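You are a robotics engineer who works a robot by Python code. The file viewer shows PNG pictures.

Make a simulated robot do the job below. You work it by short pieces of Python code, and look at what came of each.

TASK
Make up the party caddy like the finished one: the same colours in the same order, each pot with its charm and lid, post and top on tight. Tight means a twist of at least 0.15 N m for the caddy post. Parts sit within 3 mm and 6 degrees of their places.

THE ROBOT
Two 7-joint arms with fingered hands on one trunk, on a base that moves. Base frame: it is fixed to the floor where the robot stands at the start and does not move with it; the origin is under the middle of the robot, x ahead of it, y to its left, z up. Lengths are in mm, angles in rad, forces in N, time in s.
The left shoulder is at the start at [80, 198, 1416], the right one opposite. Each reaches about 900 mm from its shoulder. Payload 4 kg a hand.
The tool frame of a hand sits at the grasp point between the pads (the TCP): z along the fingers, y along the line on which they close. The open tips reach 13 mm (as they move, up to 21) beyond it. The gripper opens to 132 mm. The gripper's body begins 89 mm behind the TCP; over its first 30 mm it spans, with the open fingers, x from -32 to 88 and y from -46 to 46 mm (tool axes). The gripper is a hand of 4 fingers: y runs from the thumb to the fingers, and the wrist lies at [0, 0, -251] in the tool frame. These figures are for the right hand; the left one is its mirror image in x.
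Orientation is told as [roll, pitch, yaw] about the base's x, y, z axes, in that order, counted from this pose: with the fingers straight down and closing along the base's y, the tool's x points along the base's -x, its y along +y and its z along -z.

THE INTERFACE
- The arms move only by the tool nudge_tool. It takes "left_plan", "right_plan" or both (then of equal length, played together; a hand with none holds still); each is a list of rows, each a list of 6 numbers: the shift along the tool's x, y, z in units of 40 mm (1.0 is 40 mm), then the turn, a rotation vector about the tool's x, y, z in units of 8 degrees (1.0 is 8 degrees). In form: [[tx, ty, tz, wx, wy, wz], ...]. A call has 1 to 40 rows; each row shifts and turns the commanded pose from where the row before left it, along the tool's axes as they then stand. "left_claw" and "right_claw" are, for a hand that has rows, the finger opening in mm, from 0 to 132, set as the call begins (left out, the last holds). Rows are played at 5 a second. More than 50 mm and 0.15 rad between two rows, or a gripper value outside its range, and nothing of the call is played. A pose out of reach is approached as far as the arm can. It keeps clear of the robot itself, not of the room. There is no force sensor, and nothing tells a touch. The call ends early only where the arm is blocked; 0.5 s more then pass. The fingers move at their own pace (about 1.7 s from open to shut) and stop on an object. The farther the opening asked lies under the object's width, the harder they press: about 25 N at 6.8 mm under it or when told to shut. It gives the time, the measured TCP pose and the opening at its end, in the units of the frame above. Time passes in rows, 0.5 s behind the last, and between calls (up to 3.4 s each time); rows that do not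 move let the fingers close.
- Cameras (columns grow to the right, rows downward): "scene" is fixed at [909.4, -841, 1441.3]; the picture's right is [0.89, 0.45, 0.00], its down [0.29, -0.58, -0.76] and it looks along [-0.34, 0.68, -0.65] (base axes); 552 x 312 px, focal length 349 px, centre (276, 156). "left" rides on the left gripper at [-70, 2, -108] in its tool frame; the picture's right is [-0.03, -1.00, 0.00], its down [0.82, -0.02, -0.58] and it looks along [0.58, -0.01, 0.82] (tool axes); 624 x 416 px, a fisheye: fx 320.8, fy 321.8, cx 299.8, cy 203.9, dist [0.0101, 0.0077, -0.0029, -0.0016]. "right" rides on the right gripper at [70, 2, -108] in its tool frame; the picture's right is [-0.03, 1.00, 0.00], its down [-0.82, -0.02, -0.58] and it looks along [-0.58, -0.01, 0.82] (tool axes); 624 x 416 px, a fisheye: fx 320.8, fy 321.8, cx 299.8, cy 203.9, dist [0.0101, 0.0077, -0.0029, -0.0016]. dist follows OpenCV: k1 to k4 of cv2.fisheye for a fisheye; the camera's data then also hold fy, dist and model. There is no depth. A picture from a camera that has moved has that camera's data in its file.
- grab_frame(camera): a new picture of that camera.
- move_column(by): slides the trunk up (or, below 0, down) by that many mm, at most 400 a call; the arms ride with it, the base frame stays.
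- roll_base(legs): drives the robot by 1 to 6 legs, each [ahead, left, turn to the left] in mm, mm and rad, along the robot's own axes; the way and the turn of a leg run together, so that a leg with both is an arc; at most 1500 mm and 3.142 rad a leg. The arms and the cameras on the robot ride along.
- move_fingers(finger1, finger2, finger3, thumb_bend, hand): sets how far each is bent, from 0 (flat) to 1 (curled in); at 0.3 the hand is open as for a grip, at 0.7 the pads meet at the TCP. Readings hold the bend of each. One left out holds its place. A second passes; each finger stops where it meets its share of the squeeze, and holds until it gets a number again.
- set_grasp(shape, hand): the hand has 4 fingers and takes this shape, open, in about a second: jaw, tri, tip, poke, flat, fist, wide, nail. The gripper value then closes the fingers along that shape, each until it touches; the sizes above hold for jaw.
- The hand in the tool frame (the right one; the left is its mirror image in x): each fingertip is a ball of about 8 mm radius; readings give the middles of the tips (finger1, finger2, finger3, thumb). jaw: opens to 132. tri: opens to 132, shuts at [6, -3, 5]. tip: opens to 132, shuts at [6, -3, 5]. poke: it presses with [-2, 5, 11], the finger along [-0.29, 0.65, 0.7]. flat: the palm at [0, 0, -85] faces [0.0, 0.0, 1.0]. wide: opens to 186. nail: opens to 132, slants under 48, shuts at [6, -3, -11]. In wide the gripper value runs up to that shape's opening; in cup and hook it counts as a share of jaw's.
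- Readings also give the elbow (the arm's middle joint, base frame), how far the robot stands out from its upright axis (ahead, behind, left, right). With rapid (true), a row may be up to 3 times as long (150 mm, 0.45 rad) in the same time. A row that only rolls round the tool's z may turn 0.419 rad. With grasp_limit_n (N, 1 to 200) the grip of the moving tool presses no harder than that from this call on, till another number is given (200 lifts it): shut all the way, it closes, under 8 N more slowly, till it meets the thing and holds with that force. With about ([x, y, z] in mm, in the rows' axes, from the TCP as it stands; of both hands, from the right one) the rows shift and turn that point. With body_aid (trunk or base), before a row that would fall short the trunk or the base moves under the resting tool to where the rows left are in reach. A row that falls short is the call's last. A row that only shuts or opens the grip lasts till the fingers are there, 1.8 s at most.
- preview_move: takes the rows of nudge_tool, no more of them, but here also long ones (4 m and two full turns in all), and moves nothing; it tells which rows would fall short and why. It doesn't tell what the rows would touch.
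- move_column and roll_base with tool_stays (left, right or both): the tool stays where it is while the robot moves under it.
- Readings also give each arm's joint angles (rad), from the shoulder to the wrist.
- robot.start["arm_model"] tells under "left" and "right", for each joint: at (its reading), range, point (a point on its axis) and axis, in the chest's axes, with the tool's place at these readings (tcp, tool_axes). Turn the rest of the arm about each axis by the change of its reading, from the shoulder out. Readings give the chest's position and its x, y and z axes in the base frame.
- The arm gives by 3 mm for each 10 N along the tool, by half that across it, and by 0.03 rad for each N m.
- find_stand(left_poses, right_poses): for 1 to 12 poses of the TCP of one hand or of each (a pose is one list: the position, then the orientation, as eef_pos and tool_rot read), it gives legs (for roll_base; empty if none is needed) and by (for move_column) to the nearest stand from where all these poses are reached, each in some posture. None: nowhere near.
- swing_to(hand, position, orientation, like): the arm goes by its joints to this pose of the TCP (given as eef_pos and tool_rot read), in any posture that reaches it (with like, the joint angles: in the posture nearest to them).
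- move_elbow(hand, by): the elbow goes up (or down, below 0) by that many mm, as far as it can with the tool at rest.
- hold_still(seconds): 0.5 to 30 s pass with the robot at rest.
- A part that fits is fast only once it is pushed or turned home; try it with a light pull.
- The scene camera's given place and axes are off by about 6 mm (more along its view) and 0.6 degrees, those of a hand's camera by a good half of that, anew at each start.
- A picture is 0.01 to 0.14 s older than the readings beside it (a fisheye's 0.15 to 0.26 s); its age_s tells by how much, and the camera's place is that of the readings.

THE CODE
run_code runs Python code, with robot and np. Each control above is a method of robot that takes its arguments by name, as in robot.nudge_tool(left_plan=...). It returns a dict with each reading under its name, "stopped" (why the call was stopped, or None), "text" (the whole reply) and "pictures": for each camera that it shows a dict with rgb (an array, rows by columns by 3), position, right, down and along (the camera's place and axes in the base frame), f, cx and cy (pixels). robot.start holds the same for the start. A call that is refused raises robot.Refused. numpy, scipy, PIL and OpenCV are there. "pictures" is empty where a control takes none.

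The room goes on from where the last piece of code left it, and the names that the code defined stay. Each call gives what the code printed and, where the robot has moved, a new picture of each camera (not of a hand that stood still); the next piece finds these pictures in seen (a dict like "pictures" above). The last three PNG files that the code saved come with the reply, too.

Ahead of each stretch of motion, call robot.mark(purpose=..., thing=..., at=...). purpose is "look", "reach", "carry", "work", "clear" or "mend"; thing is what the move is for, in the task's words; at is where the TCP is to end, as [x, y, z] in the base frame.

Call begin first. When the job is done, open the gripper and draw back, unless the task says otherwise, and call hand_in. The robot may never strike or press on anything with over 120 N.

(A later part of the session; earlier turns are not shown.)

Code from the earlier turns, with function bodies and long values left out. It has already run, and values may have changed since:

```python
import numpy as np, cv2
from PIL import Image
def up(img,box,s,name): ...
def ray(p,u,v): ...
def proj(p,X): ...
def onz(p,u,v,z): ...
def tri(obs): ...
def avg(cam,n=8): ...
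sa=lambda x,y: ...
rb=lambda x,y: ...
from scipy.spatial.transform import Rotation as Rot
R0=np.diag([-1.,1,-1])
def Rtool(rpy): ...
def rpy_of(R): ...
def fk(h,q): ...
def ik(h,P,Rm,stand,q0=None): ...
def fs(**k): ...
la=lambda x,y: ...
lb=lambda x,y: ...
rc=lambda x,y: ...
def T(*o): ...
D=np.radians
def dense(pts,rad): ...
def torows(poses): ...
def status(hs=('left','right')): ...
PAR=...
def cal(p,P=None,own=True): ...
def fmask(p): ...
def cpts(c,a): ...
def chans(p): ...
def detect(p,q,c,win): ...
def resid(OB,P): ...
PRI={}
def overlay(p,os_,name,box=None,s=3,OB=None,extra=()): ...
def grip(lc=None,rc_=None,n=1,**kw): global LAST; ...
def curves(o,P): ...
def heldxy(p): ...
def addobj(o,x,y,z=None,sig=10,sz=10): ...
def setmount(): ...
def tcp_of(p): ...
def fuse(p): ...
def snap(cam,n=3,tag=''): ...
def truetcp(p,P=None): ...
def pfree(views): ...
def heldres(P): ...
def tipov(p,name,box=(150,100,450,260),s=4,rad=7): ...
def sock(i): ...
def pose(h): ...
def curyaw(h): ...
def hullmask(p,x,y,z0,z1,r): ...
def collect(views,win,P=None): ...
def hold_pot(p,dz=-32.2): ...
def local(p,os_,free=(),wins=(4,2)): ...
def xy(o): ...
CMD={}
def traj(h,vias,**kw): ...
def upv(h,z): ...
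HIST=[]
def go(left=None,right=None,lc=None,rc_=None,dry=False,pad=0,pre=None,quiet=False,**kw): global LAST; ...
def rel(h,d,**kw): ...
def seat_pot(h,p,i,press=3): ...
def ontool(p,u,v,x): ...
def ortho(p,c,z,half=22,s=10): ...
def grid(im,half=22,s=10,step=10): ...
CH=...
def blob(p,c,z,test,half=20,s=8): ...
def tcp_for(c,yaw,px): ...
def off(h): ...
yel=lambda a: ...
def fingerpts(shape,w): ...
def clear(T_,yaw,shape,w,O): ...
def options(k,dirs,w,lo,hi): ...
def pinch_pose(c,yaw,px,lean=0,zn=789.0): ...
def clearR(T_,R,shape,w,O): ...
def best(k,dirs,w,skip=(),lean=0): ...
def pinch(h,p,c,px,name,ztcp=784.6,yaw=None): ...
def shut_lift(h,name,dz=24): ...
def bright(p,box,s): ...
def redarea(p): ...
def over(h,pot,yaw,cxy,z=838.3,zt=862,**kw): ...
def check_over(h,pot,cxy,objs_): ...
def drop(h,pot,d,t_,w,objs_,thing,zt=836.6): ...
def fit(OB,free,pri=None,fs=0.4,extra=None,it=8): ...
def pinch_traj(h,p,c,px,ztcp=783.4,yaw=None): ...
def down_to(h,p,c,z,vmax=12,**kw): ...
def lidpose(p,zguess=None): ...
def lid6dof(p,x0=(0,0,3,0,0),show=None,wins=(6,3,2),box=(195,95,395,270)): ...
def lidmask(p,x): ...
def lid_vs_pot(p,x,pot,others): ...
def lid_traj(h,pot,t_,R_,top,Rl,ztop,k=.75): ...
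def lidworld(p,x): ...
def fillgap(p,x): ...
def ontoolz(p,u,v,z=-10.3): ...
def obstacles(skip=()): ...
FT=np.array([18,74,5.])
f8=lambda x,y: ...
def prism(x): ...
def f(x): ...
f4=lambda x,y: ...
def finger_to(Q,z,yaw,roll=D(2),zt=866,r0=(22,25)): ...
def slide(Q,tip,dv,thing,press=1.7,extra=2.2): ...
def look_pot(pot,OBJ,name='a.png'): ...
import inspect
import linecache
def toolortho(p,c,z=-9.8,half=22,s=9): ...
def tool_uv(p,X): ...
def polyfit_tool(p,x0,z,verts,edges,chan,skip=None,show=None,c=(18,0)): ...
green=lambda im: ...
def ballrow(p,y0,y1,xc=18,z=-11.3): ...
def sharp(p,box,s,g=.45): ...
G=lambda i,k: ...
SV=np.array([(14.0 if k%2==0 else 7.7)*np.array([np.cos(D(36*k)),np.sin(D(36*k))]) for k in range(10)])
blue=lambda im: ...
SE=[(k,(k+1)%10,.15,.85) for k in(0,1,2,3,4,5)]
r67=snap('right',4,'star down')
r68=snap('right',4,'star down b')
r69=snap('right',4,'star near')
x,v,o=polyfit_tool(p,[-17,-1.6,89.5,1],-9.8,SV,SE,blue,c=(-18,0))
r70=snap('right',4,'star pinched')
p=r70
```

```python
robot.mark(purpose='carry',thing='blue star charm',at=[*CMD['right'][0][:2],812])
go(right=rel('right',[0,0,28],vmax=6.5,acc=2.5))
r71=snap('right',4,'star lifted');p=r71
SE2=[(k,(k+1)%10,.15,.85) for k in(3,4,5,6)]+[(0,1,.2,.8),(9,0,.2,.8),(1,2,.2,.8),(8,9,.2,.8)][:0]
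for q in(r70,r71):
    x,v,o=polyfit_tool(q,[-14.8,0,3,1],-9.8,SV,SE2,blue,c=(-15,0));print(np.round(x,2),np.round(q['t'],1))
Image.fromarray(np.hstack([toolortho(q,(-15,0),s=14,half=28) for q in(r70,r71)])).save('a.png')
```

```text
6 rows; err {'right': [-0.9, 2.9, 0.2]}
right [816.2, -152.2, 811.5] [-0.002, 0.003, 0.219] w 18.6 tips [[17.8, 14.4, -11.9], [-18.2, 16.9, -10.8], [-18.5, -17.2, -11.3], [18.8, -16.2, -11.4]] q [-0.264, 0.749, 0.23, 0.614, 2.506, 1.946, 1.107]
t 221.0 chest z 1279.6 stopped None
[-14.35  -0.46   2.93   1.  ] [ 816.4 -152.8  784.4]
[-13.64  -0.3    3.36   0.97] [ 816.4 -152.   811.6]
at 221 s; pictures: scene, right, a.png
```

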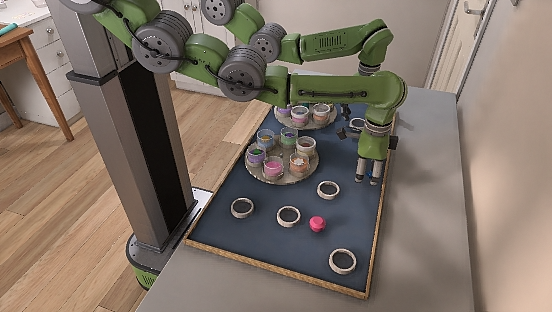

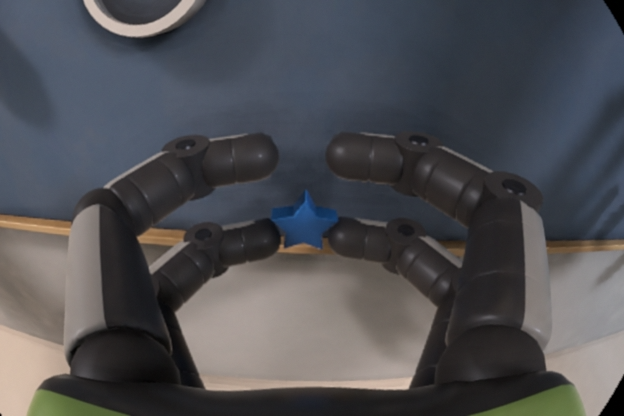

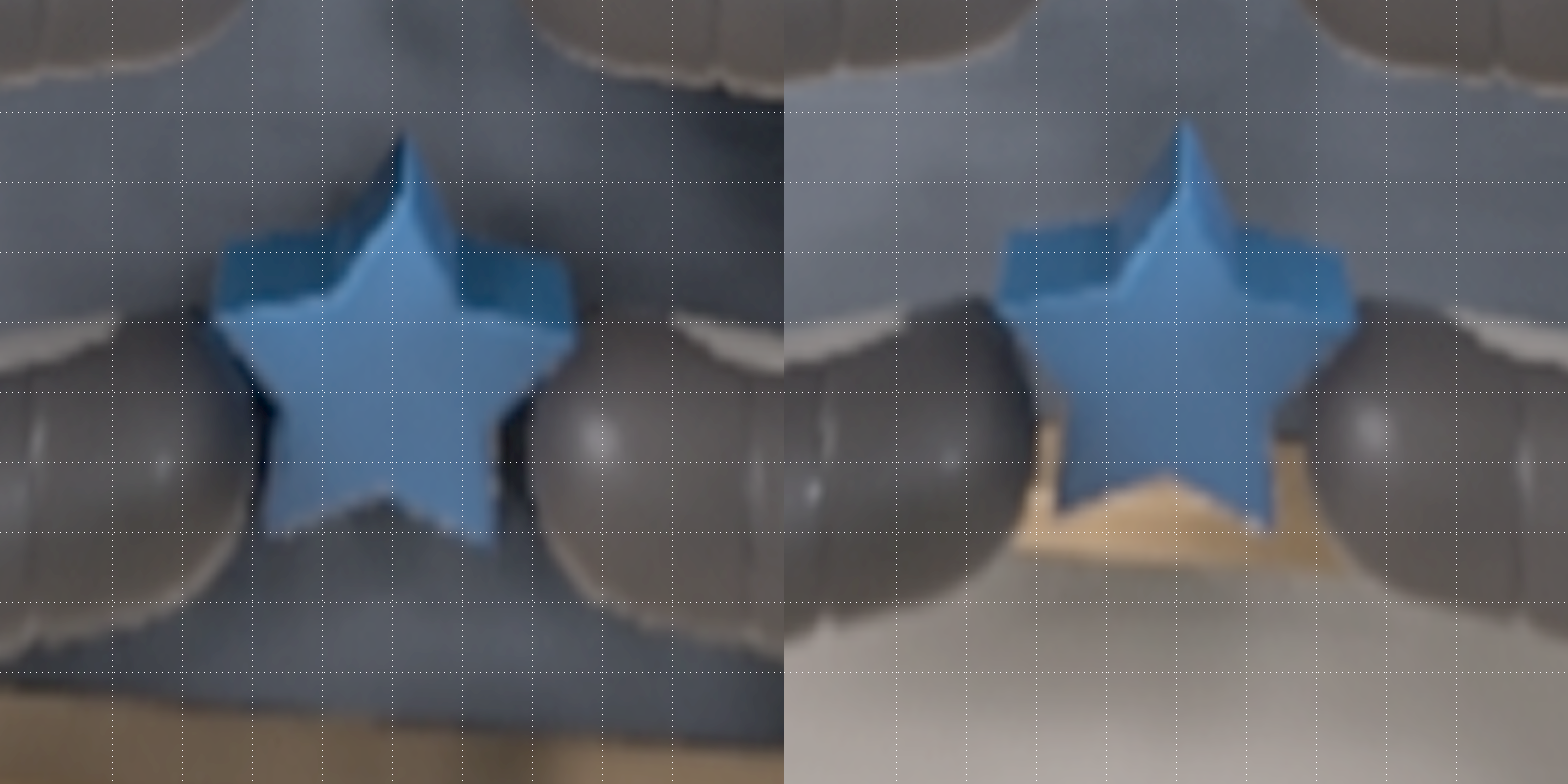

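```python
cxy=np.array([-14.6,-.4]);yw=D(46.7)
t1=np.array([688,-246])-(Rtool([0,0,yw])@[*cxy,0])[:2]
robot.mark(purpose='carry',thing='blue star charm',at=[*t1,843])
go(right=traj('right',[[CMD['right'][0][0]-60,CMD['right'][0][1]-45,838],[*t1,843]],yaw=yw,rad=30,vmax=7.5,acc=2))
r72=snap('right',4,'star midway');p=r72
x,v,o=polyfit_tool(p,[-13.6,-.3,3.3,.97],-9.8,SV,SE2,blue,c=(-15,0));print(np.round(x,2),np.round(p['t'],1))
Image.fromarray(np.hstack([toolortho(q,(-15,0),s=14,half=28) for q in(r71,r72)])).save('a.png')
```

```text
26 rows; err {'right': [-0.4, 0.2, 0.6]}
right [677.3, -256.2, 843.6] [0.002, 0.0, 0.816] w 18.6 tips [[17.8, 14.4, -11.9], [-18.2, 16.9, -10.8], [-18.5, -17.2, -11.3], [18.8, -16.2, -11.4]] q [-0.157, -0.197, 1.031, 1.075, 2.192, 2.457, 0.084]
t 227.3 chest z 1281.4 stopped None
[-13.33  -0.64   1.57   0.97] [ 677.1 -255.4  844.2]
at 227 s; pictures: scene, right, a.png
```

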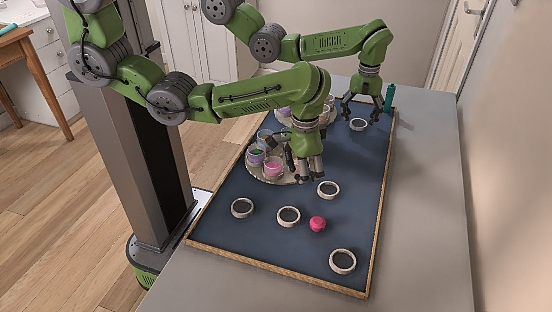

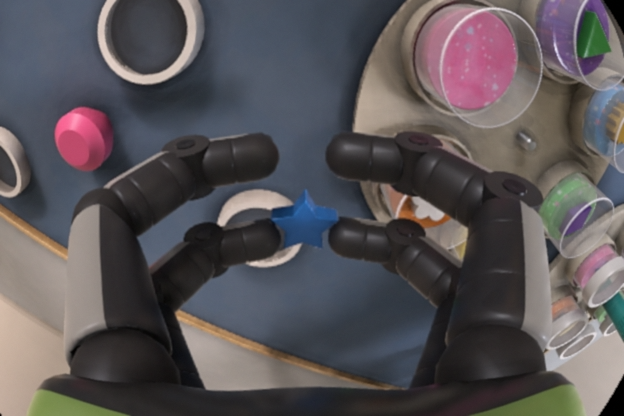

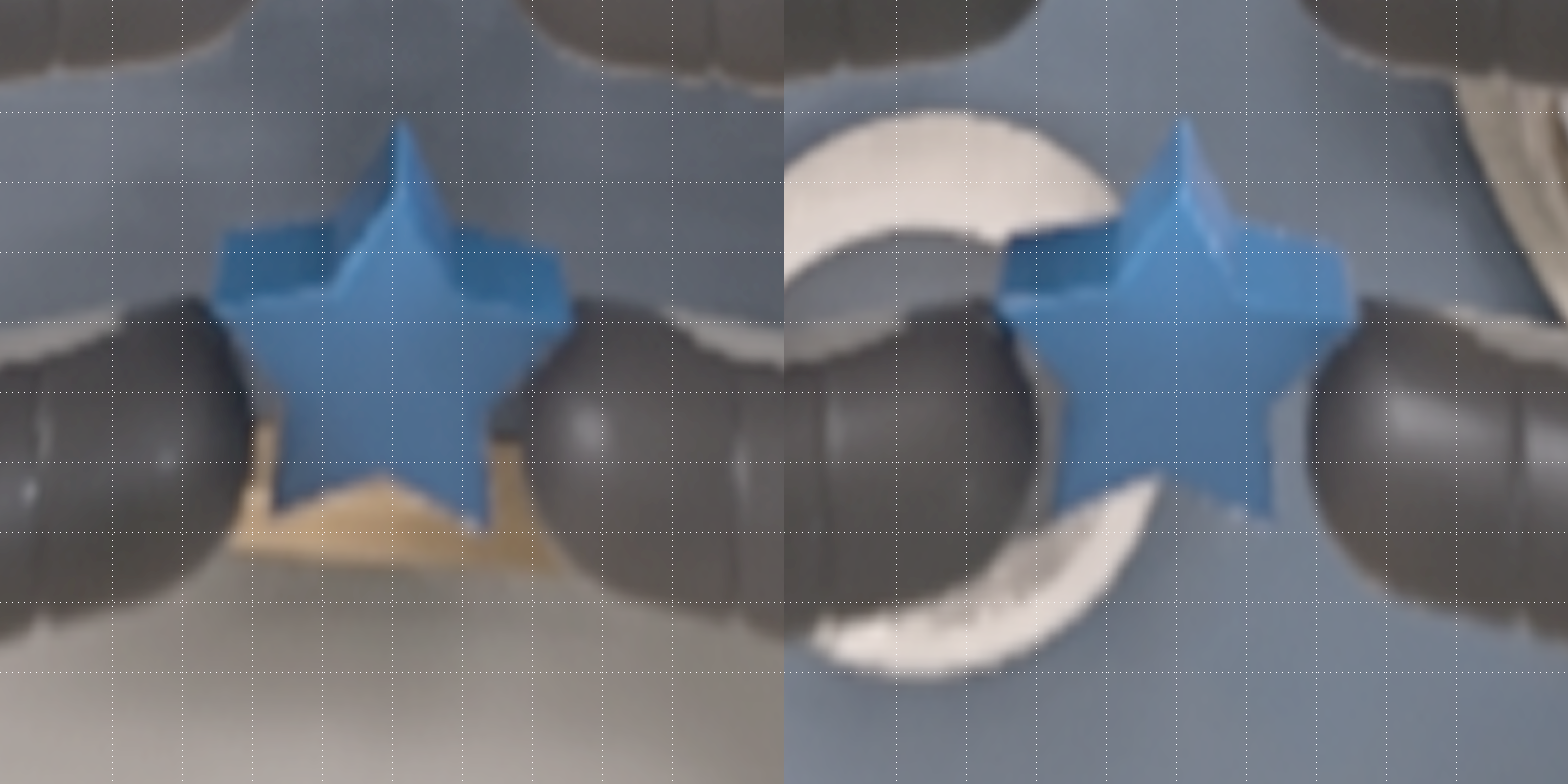

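```python
OB=local(r72,['cad','P_pink','P_purple','P_green','lid2']);t_,R_=truetcp(r72);print(np.round(t_,1))
cxy=np.array([-14.3,-.4]);X=t_+R_@[*cxy,-9.2];d=xy('P_pink')-X[:2]
t=CMD['right'][0][:2]+d+[.8,0]
robot.mark(purpose='carry',thing='blue star charm',at=[*t,834])
go(right=traj('right',[[*t,843],[*t,833.3]],rad=[(14,6)],vmax=7.5,acc=2))
r73,d,t_=check_over('right','pink',cxy,['cad','P_pink','P_purple','P_green','P_orange','P_blue','lid1','lid2'])
```

```text
[ 675.8 -256.8  844.6]
16 rows; err {'right': [-1.3, -0.1, 0.6]}
right [578.6, -248.3, 833.9] [0.002, 0.001, 0.816] w 18.6 tips [[17.8, 14.4, -11.9], [-18.2, 16.9, -10.8], [-18.5, -17.2, -11.3], [18.8, -16.2, -11.4]] q [-0.264, -0.559, 1.094, 1.393, 2.159, 2.499, 0.159]
t 230.8 chest z 1281.4 stopped None
tcp [ 578.1 -248.6  835.8] needs [-0.9 -0. ]
at 231 s; pictures: scene, right, a.png
```

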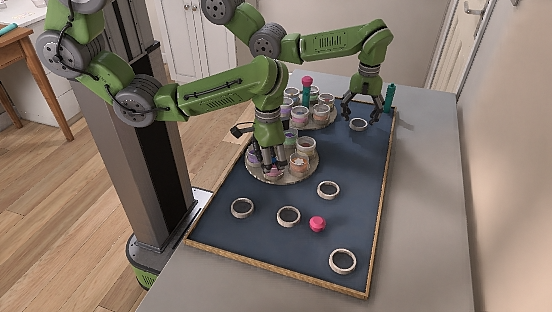

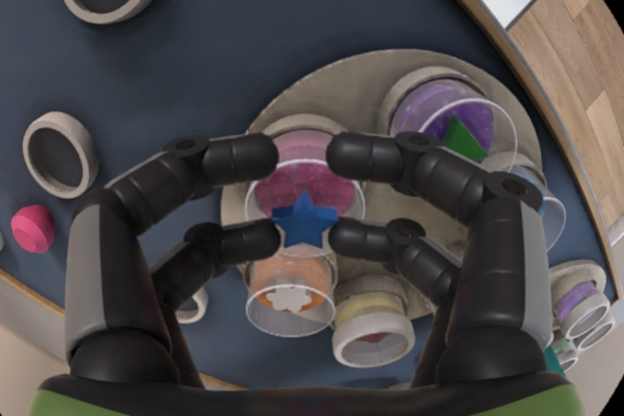

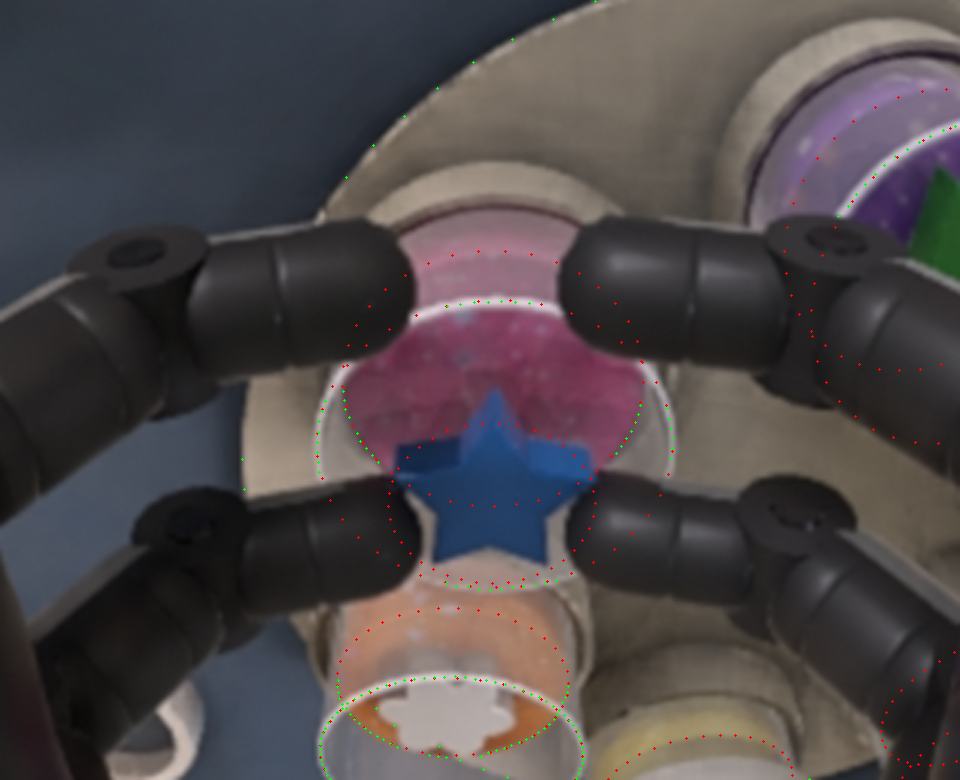

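```python
robot.mark(purpose='clear',thing='blue star charm',at=[float(x) for x in CMD['right'][0]])
grip(rc_=32,n=1,grasp_limit_n=8)
r74=snap('right',4,'dropped pink');p=r74;OB=local(p,['cad','P_pink','P_purple','P_green','P_orange','P_blue','lid1','lid2'])
Image.fromarray(np.hstack([bright(p,(225,110,385,270),4),grid(ortho(p,xy('P_pink'),825.8,32,10),32,10,10)])).save('a.png')
```

```text
right [578.6, -248.4, 834.1] [0.002, 0.0, 0.816] w 30.0 tips [[18.0, 23.5, -11.6], [-17.7, 23.4, -10.5], [-17.9, -23.9, -10.5], [19.5, -23.6, -10.6]] q [-0.264, -0.559, 1.094, 1.393, 2.159, 2.499, 0.157]
t 231.8 chest z 1281.4 stopped None
at 232 s; pictures: scene, right, a.png
```

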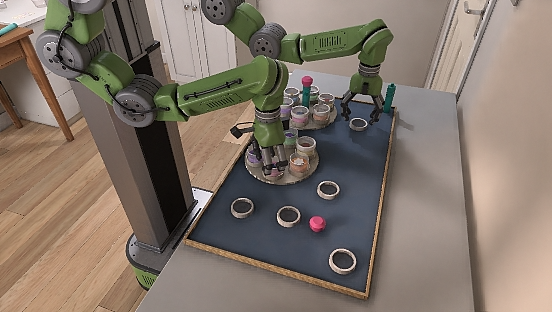

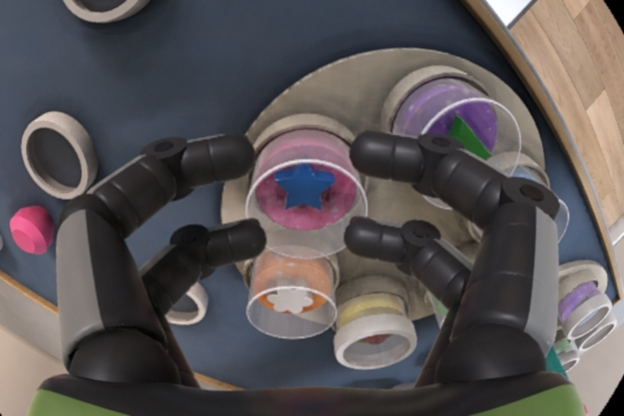

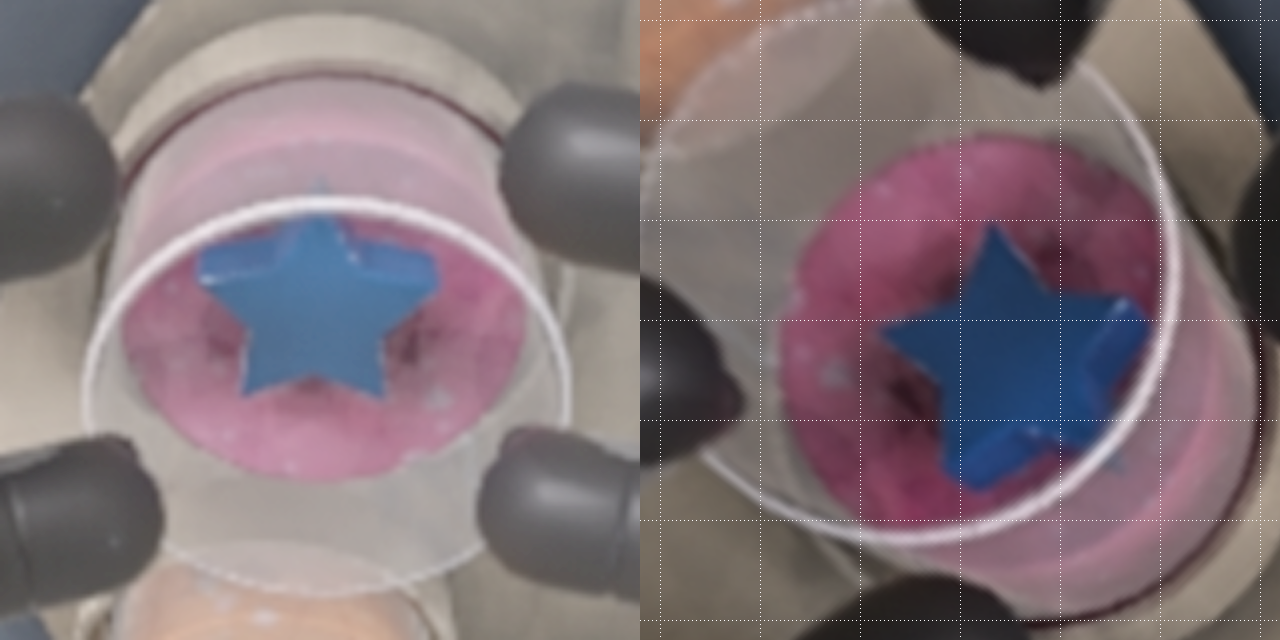

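```python
for h in HIST:
    if h[0]=='right' and abs(h[1][0][0]-550)<14 and -220<h[1][0][1]<-155: print(np.round(h[1][0],1),np.round(h[2],1))
CH['star']=xy('P_pink')
OFF={'purple':np.array([-1.7,3.4]),'blue':np.array([1.4,-3.65]),'pink':np.array([-3.0,-4.7])}
yw=D(46.7)
R=Rot.from_euler('z',yw).as_matrix()@Rot.from_euler('x',-D(2)).as_matrix()@R0;e=rpy_of(R)
T_=np.r_[xy('P_purple')+OFF['purple'],850]-R@FT+[1.2,0,0];print(T_)
robot.mark(purpose='mend',thing='green triangle charm',at=[float(x) for x in T_])
go(right=traj('right',[upv('right',T_[2]),T_],yaw=e[2],tilt=e[:2],rad=[(14,6)],rot=(8,0),vmax=16,acc=8),grasp_limit_n=20)
LAST=robot.move_fingers(finger1=0.3,hand='right');status(['right'])
```

```text
[ 557.9 -164.9  853.6] [ 557.4 -163.9  853. ]
[ 558.9 -179.   837.7] [ 557.8 -180.   838.9]
[ 558.4 -175.6  837.7] [ 557.1 -177.3  837.7]
[ 550.2 -207.2  853.6] [ 548.2 -206.3  854.8]
[ 548.  -210.9  836.8] [ 546.2 -210.6  839.6]
[ 547.7 -212.5  860.8] [ 546.1 -213.5  861.2]
[ 587.47764954 -246.16343255  857.57951689]
4 rows; err {'right': [0.0, -0.3, 1.3]}
right [587.5, -246.5, 858.9] [-0.032, 0.0, 0.82] w 30.0 tips [[18.0, 23.5, -11.6], [-17.7, 23.4, -10.5], [-17.9, -23.9, -10.5], [19.5, -23.6, -10.6]] q [-0.281, -0.572, 1.189, 1.36, 2.07, 2.569, 0.105]
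t 233.0 chest z 1281.4 stopped None
right [587.1, -246.5, 858.8] [-0.033, 0.0, 0.82] w 41.1 tips [[18.2, 31.8, -3.2], [-17.7, 23.4, -10.5], [-17.9, -23.9, -10.5], [19.5, -23.6, -10.6]] q [-0.281, -0.574, 1.189, 1.361, 2.072, 2.569, 0.105]
t 234.2 chest z 1281.4 stopped None
at 234 s; pictures: scene, right
```

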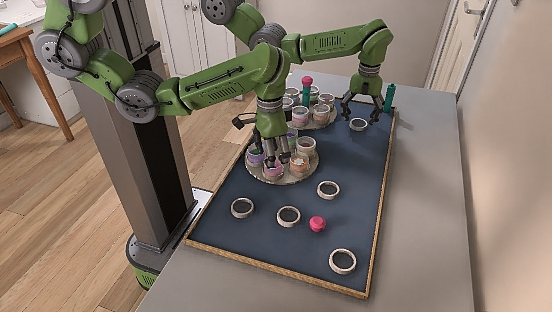

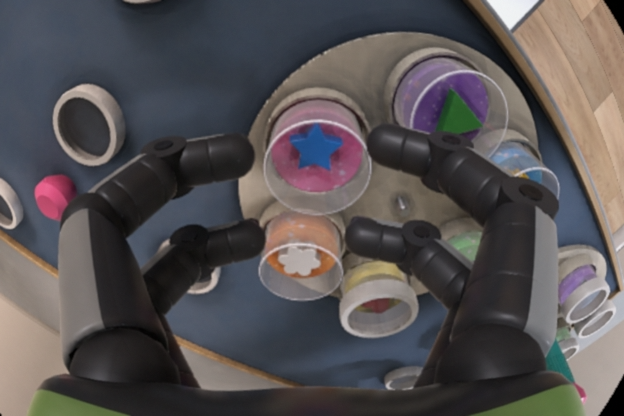

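```python
for k in ['code%d'%i for i in range(60,72)]:
    src=''.join(linecache.cache[k][2])
    if 'go(' in src or 'grip(' in src:
        import re
        L=[l for l in src.splitlines() if l.strip()]
        out=[];ind=False
        for l in L:
            if l.startswith('def '): ind=True;continue
            if ind and l.startswith(' '): continue
            ind=False
            if not l.startswith('Image'): out.append(l)
        print('-----',k);print('\n'.join(out)[:1000])
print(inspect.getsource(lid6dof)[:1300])
```

```text
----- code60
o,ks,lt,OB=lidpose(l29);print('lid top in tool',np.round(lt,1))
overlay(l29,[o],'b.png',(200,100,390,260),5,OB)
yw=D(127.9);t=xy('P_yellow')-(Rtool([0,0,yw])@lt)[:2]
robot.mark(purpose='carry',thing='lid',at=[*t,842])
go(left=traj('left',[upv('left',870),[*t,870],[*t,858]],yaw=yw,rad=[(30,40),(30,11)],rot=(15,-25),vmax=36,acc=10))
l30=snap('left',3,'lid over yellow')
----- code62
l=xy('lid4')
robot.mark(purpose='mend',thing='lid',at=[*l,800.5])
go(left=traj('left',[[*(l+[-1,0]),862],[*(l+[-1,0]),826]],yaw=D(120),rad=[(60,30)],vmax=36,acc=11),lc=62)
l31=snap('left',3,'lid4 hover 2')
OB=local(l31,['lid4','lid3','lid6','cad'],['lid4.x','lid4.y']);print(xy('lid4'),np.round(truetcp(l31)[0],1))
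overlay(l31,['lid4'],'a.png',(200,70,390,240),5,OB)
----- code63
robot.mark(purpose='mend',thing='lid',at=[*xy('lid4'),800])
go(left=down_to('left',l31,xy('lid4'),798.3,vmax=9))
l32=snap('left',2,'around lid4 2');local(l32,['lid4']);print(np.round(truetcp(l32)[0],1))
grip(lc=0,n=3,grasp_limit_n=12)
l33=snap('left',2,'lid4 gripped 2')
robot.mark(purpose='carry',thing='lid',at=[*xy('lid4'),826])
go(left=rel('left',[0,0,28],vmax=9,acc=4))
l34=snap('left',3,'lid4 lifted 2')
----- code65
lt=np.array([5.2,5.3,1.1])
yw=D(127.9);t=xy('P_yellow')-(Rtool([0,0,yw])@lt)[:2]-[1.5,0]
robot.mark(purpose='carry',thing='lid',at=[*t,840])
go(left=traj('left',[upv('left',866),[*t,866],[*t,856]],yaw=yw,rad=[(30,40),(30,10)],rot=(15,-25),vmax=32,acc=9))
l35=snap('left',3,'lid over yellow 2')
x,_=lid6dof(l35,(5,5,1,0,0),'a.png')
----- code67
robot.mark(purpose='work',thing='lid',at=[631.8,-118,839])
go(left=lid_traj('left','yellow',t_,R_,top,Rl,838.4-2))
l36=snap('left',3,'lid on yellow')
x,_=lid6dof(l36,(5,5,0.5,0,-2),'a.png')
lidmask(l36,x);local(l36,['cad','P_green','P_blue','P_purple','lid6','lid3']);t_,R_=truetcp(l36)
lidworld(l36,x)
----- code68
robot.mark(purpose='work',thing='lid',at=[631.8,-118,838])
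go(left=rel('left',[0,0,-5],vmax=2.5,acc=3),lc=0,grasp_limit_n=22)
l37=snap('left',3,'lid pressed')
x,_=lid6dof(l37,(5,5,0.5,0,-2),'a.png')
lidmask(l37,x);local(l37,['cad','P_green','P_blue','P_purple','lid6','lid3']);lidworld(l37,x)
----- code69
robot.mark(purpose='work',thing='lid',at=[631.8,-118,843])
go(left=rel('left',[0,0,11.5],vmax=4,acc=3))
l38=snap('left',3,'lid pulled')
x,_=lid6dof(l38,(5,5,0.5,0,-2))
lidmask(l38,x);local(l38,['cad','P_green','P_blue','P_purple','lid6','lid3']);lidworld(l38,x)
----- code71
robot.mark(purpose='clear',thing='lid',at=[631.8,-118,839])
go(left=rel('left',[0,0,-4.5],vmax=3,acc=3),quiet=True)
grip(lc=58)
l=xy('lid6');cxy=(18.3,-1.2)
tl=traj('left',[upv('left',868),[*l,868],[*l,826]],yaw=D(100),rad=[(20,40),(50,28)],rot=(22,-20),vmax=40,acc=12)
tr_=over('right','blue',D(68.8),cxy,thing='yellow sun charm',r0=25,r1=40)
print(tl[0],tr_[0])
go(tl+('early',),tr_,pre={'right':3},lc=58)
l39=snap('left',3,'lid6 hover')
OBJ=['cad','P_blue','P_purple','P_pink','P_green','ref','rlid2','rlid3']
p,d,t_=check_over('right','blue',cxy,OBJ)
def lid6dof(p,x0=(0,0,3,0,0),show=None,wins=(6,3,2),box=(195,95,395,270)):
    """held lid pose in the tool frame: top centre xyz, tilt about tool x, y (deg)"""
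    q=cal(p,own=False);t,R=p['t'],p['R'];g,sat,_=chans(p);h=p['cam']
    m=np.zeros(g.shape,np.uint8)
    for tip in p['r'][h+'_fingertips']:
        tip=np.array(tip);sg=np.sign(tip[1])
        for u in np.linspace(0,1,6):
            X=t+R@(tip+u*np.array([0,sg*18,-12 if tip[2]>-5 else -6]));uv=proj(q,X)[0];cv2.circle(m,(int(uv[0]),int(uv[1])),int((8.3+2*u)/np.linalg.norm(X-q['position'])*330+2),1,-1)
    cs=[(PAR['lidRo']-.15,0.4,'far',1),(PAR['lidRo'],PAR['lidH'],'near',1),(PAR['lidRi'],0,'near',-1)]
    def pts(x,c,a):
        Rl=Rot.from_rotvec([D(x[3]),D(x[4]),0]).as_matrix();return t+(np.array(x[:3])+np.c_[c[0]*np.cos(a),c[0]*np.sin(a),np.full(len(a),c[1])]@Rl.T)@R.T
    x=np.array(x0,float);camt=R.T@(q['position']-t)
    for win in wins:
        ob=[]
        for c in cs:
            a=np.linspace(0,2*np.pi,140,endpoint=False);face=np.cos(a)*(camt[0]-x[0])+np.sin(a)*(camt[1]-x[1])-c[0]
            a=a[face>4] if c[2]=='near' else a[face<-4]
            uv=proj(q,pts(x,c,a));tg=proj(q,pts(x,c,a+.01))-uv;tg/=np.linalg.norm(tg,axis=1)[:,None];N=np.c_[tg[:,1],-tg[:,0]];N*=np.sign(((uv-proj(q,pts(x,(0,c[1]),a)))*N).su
at 234 s; pictures: none, as the robot has not moved
```

```python
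l43=snap('left',3,'lid6 hover d')
PRI['lid6.x']=(PAR['lid6.x'],3);PRI['lid6.y']=(PAR['lid6.y'],3)
OB=local(l43,['lid6','ref','cad'],['lid6.x','lid6.y']);print(xy('lid6'),np.round(truetcp(l43)[0],1))
robot.mark(purpose='reach',thing='lid',at=[*xy('lid6'),802])
go(left=down_to('left',l43,xy('lid6'),801.0,vmax=9))
l44=snap('left',2,'around lid6');local(l44,['lid6']);print(np.round(truetcp(l44)[0],1))
grip(lc=0,n=3,grasp_limit_n=12)
l45=snap('left',3,'lid6 gripped');status(['right'])
x,im=lid6dof(l45,(0,0,3,0,0),'a.png')
```

```text
[726.90823927  88.27545852] [727.1  88.6 826.3]
left shift [ -0.2  -0.4 -25.3]
5 rows; err {'left': [1.1, 0.4, 1.8]}
left [726.7, 88.5, 802.5] [0.003, 0.0, 1.751] w 58.1 tips [[-17.9, 36.6, 5.5], [18.3, 37.0, 5.3], [17.8, -36.5, 5.1], [-19.1, -37.2, 5.1]] q [0.012, 0.391, 0.291, 1.126, 2.314, 2.278, -0.782]
t 235.7 chest z 1281.9 stopped None
[727.6  88.6 802.6]
left [726.0, 88.1, 803.4] [0.002, -0.001, 1.75] w 39.0 tips [[-18.2, 25.5, 4.4], [18.7, 29.0, 4.7], [18.1, -29.0, 5.3], [-19.6, -25.0, 4.9]] q [0.012, 0.391, 0.291, 1.127, 2.316, 2.276, -0.782]
t 237.4 chest z 1280.3 stopped None
right [588.4, -246.9, 858.4] [-0.033, 0.0, 0.82] w 73.8 tips [[17.9, 62.7, 5.9], [-17.7, 23.4, -10.5], [-17.9, -23.9, -10.5], [19.5, -23.6, -10.6]] q [-0.281, -0.572, 1.189, 1.36, 2.072, 2.567, 0.105]
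t 237.4 chest z 1280.3 stopped None
lid in tool [ 2.3  2.1  2.8 -0.  -0.2] n [57, 30, 51] res 0.12
at 237 s; pictures: scene, right, left, a.png
```

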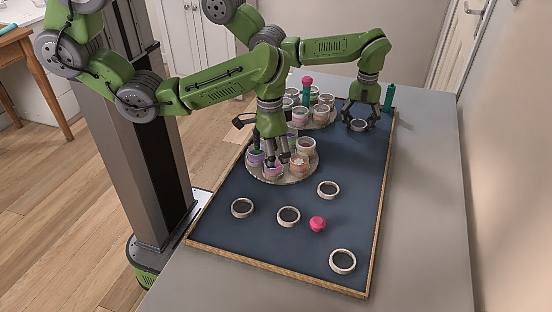

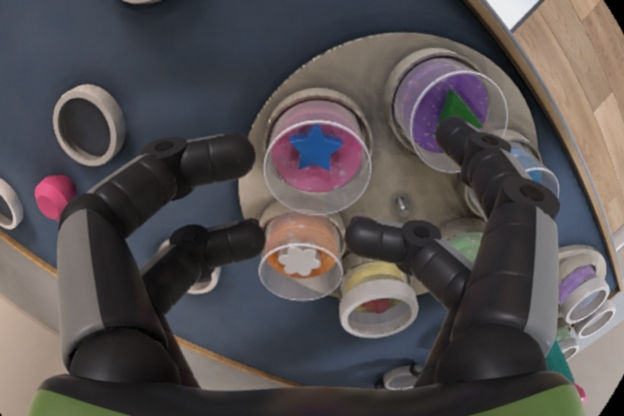

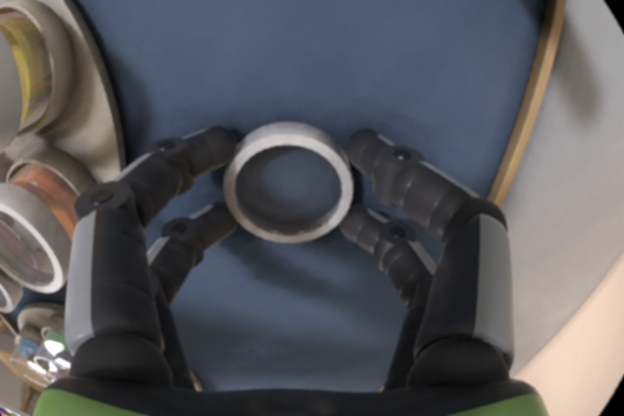

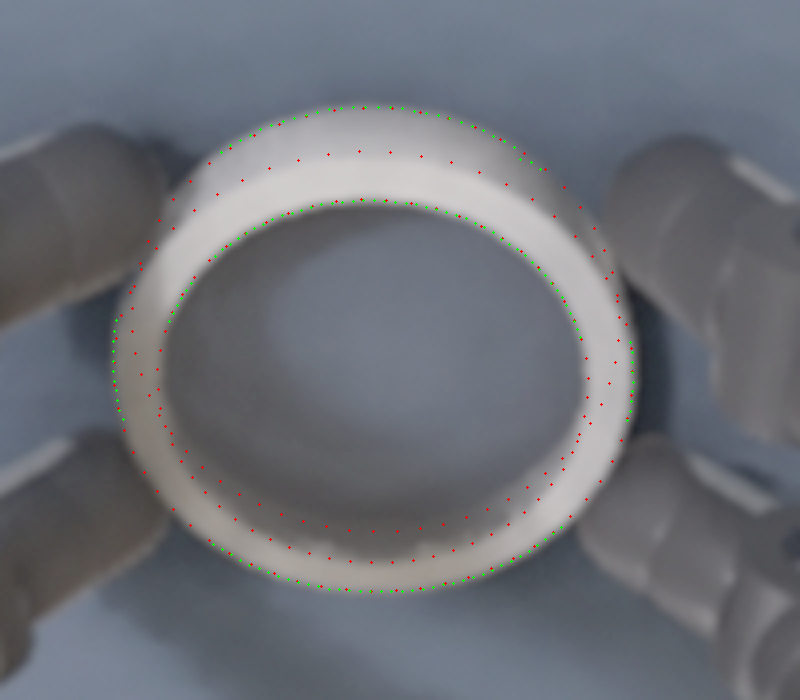

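```python
robot.mark(purpose='carry',thing='lid',at=[726,88,830])
go(left=rel('left',[0,0,29],vmax=8,acc=4));status(['right'])
l46=snap('left',3,'lid6 lifted');xl,im=lid6dof(l46,(2.3,2.1,2.8,0,0))
r75=snap('right',4,'finger over tri');OBJ=['cad','P_blue','P_purple','P_pink','P_orange','lid1','lid2']
OB=local(r75,OBJ);t_,R_=truetcp(r75);tip=t_+R_@FT;print('tip rel pot',np.round(tip-[*xy('P_purple'),0],1),'others',np.round([t_+R_@f for f in LAST['right_fingertips'][1:]],1))
Image.fromarray(np.hstack([grid(ortho(r75,xy('P_'+k),825.8,32,10),32,10,10) for k in('purple','pink','orange')])).save('a.png')
```

```text
5 rows; err {'left': [1.0, -0.4, -1.0]}
left [726.6, 87.7, 828.7] [0.002, -0.004, 1.749] w 38.1 tips [[-18.2, 25.5, 4.4], [18.7, 29.0, 4.7], [18.1, -29.0, 5.3], [-19.5, -23.8, 5.3]] q [0.012, 0.37, 0.368, 1.14, 2.227, 2.402, -0.867]
t 238.8 chest z 1280.3 stopped None
right [588.3, -246.8, 858.6] [-0.033, 0.0, 0.82] w 84.7 tips [[17.9, 74.0, 4.9], [-17.7, 23.4, -10.5], [-17.9, -23.9, -10.5], [19.5, -23.6, -10.6]] q [-0.281, -0.574, 1.189, 1.361, 2.072, 2.569, 0.105]
t 238.8 chest z 1280.3 stopped None
lid in tool [ 1.7  0.9  2.1 -0.7  2. ] n [47, 30, 45] res 0.11
tip rel pot [ -1.4   1.9 851.7] others [[ 581.5 -218.2  868.9]
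 [ 616.1 -250.4  870.5]
 [ 590.4 -277.5  870.5]]
at 239 s; pictures: scene, right, left, a.png
```

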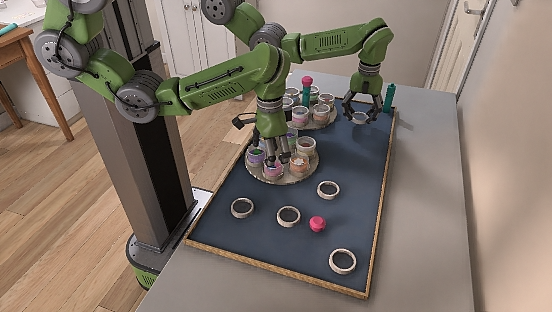

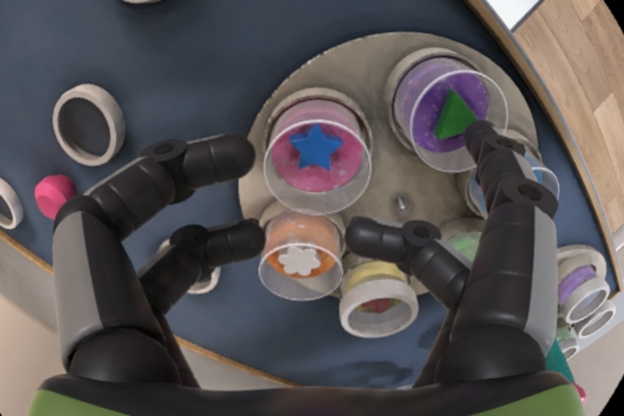

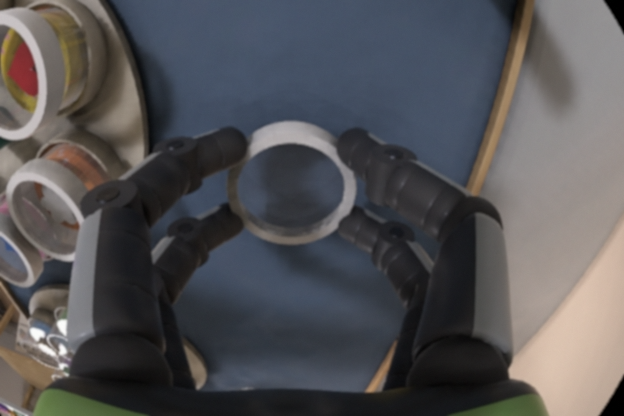

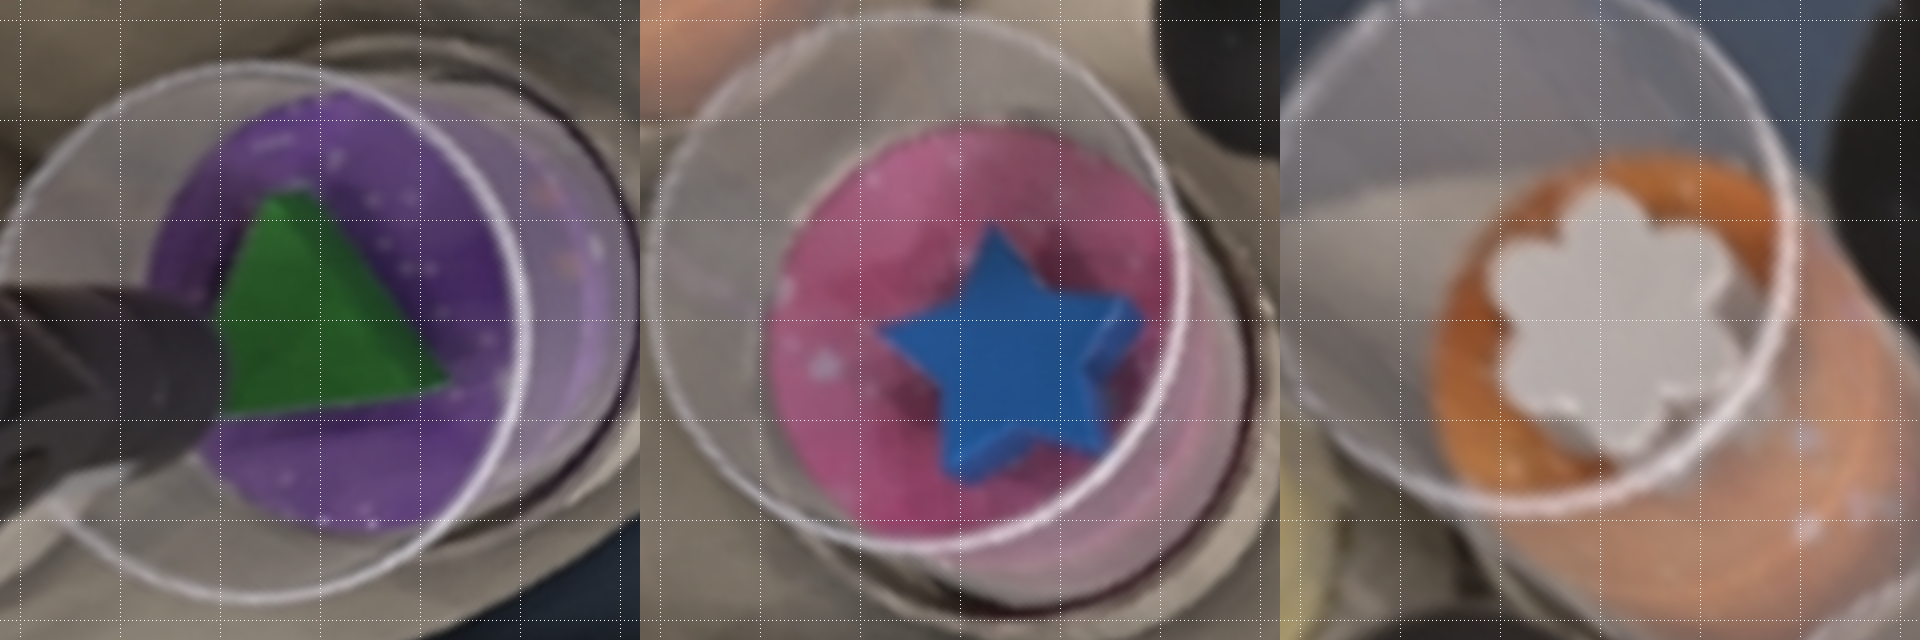

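```python
def drag(tip,dv,thing,zc=832.2,nxt=None,zup=849):
    P0=CMD['right'][0].copy();A_=P0+[0,0,zc-tip[2]];B_=A_+[*dv,0];U_=B_+[0,0,zup-zc]
    robot.mark(purpose='mend',thing=thing,at=[float(x) for x in B_]);tl=tuple(CMD['right'][1][:2])
    a=traj('right',[A_],tilt=tl,vmax=9,acc=5,vend=(4,3));e=CMD['right'][1]
    b=traj('right',[B_],tilt=tl,vmax=2.5,acc=3,start=(A_,e));c=traj('right',[U_],tilt=tl,vmax=10,acc=5,vstart=(3,3),start=(B_,e))
    return chain([a,None,b,None,c])
def chain(parts):
    """join paths; None is one still row"""
    ps=[]
    for q in parts:
        if q is None: ps.append(ps[-1]);continue
        k=max(1,int(np.ceil(q[0])));s=[q[1](u) for u in np.linspace(0,1,k+1)];ps+=s if not ps else s[1:]
    n=len(ps)-1
    def g(u):
        f=u*n;i=min(int(f+1e-9),n-1);w=f-i;return (ps[i][0]*(1-w)+ps[i+1][0]*w,ps[i][1]*(1-w)+ps[i+1][1]*w)
    return (n,g)
go(right=drag(tip,(.9,-3.0),'green triangle charm'))
r76=snap('right',4,'tri slid');OB=local(r76,OBJ);t_,R_=truetcp(r76);tip=t_+R_@FT;print('tip rel pot',np.round(tip-[*xy('P_purple'),0],1))
Image.fromarray(np.hstack([grid(ortho(q,xy('P_purple'),825.8,32,10),32,10,10) for q in(r75,r76)])).save('a.png')
```

```text
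12 rows; err {'right': [-0.2, -0.6, -0.2]}
right [588.2, -249.8, 854.7] [-0.033, -0.002, 0.818] w 84.3 tips [[17.9, 74.0, 4.9], [-17.7, 23.4, -10.5], [-17.9, -23.9, -10.5], [19.5, -23.6, -10.6]] q [-0.274, -0.572, 1.173, 1.372, 2.077, 2.56, 0.105]
t 241.5 chest z 1280.3 stopped None
tip rel pot [-8.000e-01 -2.000e-01  8.483e+02]
at 242 s; pictures: scene, a.png
```

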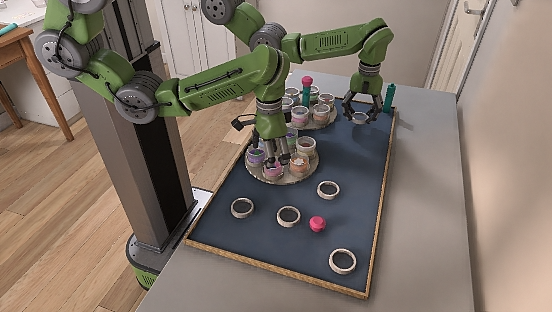

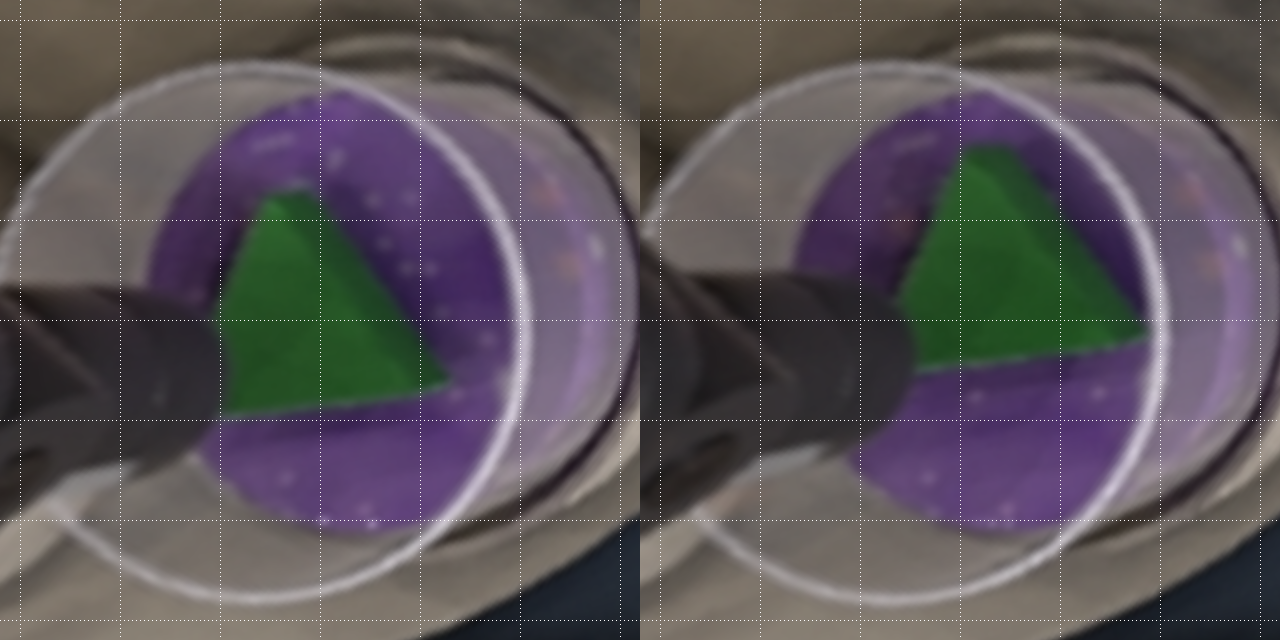

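```python
def pv_(pot,tag,prev=None):
    p=snap('right',4,tag);local(p,OBJ);t_,R_=truetcp(p);tip=t_+R_@np.array(p['r']['right_fingertips'][0]);tp2=p['t']+p['R']@FT
    print(tag,'tip rel pot',np.round(t_+R_@FT-[*xy('P_'+pot),0],1).tolist(),'by reading',np.round(tp2-[*xy('P_'+pot),0],1).tolist(),'finger',p['r']['right_fingertips'][0])
    return p,t_+R_@FT
G=lambda q,k:grid(ortho(q,xy('P_'+k),825.8,32,10),32,10,10)
P0=CMD['right'][0].copy();A_=P0+[3,-2,834.2-848.0];tl=tuple(CMD['right'][1][:2])
robot.mark(purpose='mend',thing='green triangle charm',at=[float(x) for x in A_])
go(right=traj('right',[[A_[0],A_[1],P0[2]-4],A_],tilt=tl,rad=2,vmax=7,acc=4,vend=(4,3)),quiet=True)
r77,tip=pv_('purple','above tri')
Image.fromarray(np.hstack([G(q,'purple') for q in(r76,r77)])).save('a.png')
```

```text
above tri tip rel pot [2.1, -2.8, 834.9] by reading [3.3, -3.0, 834.2] finger [17.9, 74.0, 4.9]
at 243 s; pictures: scene, right, a.png
```

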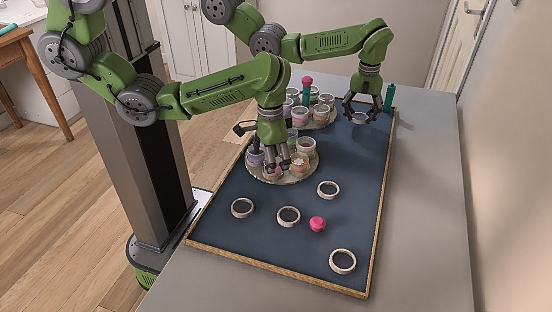

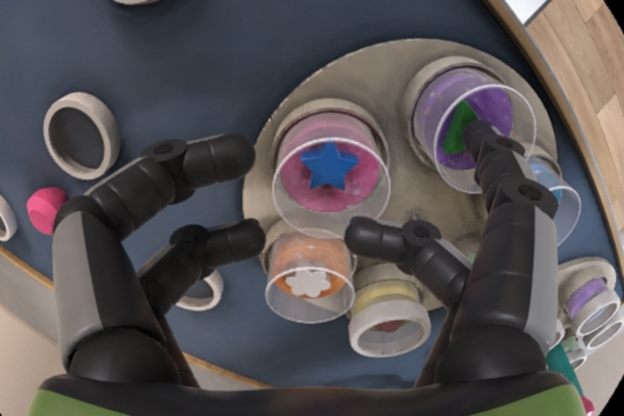

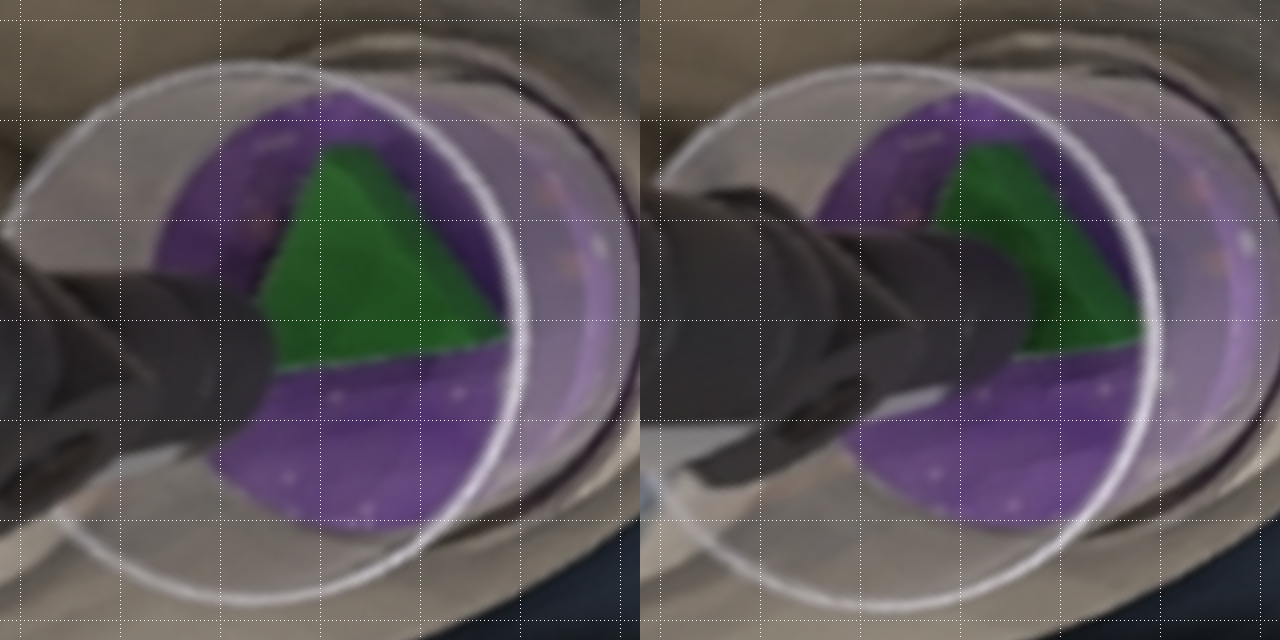

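```python
P0=CMD['right'][0].copy();A_=P0+[0,0,-1.7];B_=A_+[-3.5,2.8,0];e=CMD['right'][1]
robot.mark(purpose='mend',thing='green triangle charm',at=[float(x) for x in B_])
go(right=chain([traj('right',[A_],tilt=tl,vmax=3,acc=4),traj('right',[B_],tilt=tl,vmax=2,acc=3,start=(A_,e))]),quiet=True)
r78,tip=pv_('purple','tri dragged')
Image.fromarray(np.hstack([G(q,'purple') for q in(r77,r78)])).save('a.png')
```

```text
tri dragged tip rel pot [-1.6, 1.2, 833.4] by reading [-0.4, 1.4, 832.8] finger [18.0, 75.5, 4.7]
at 244 s; pictures: scene, right, a.png
```

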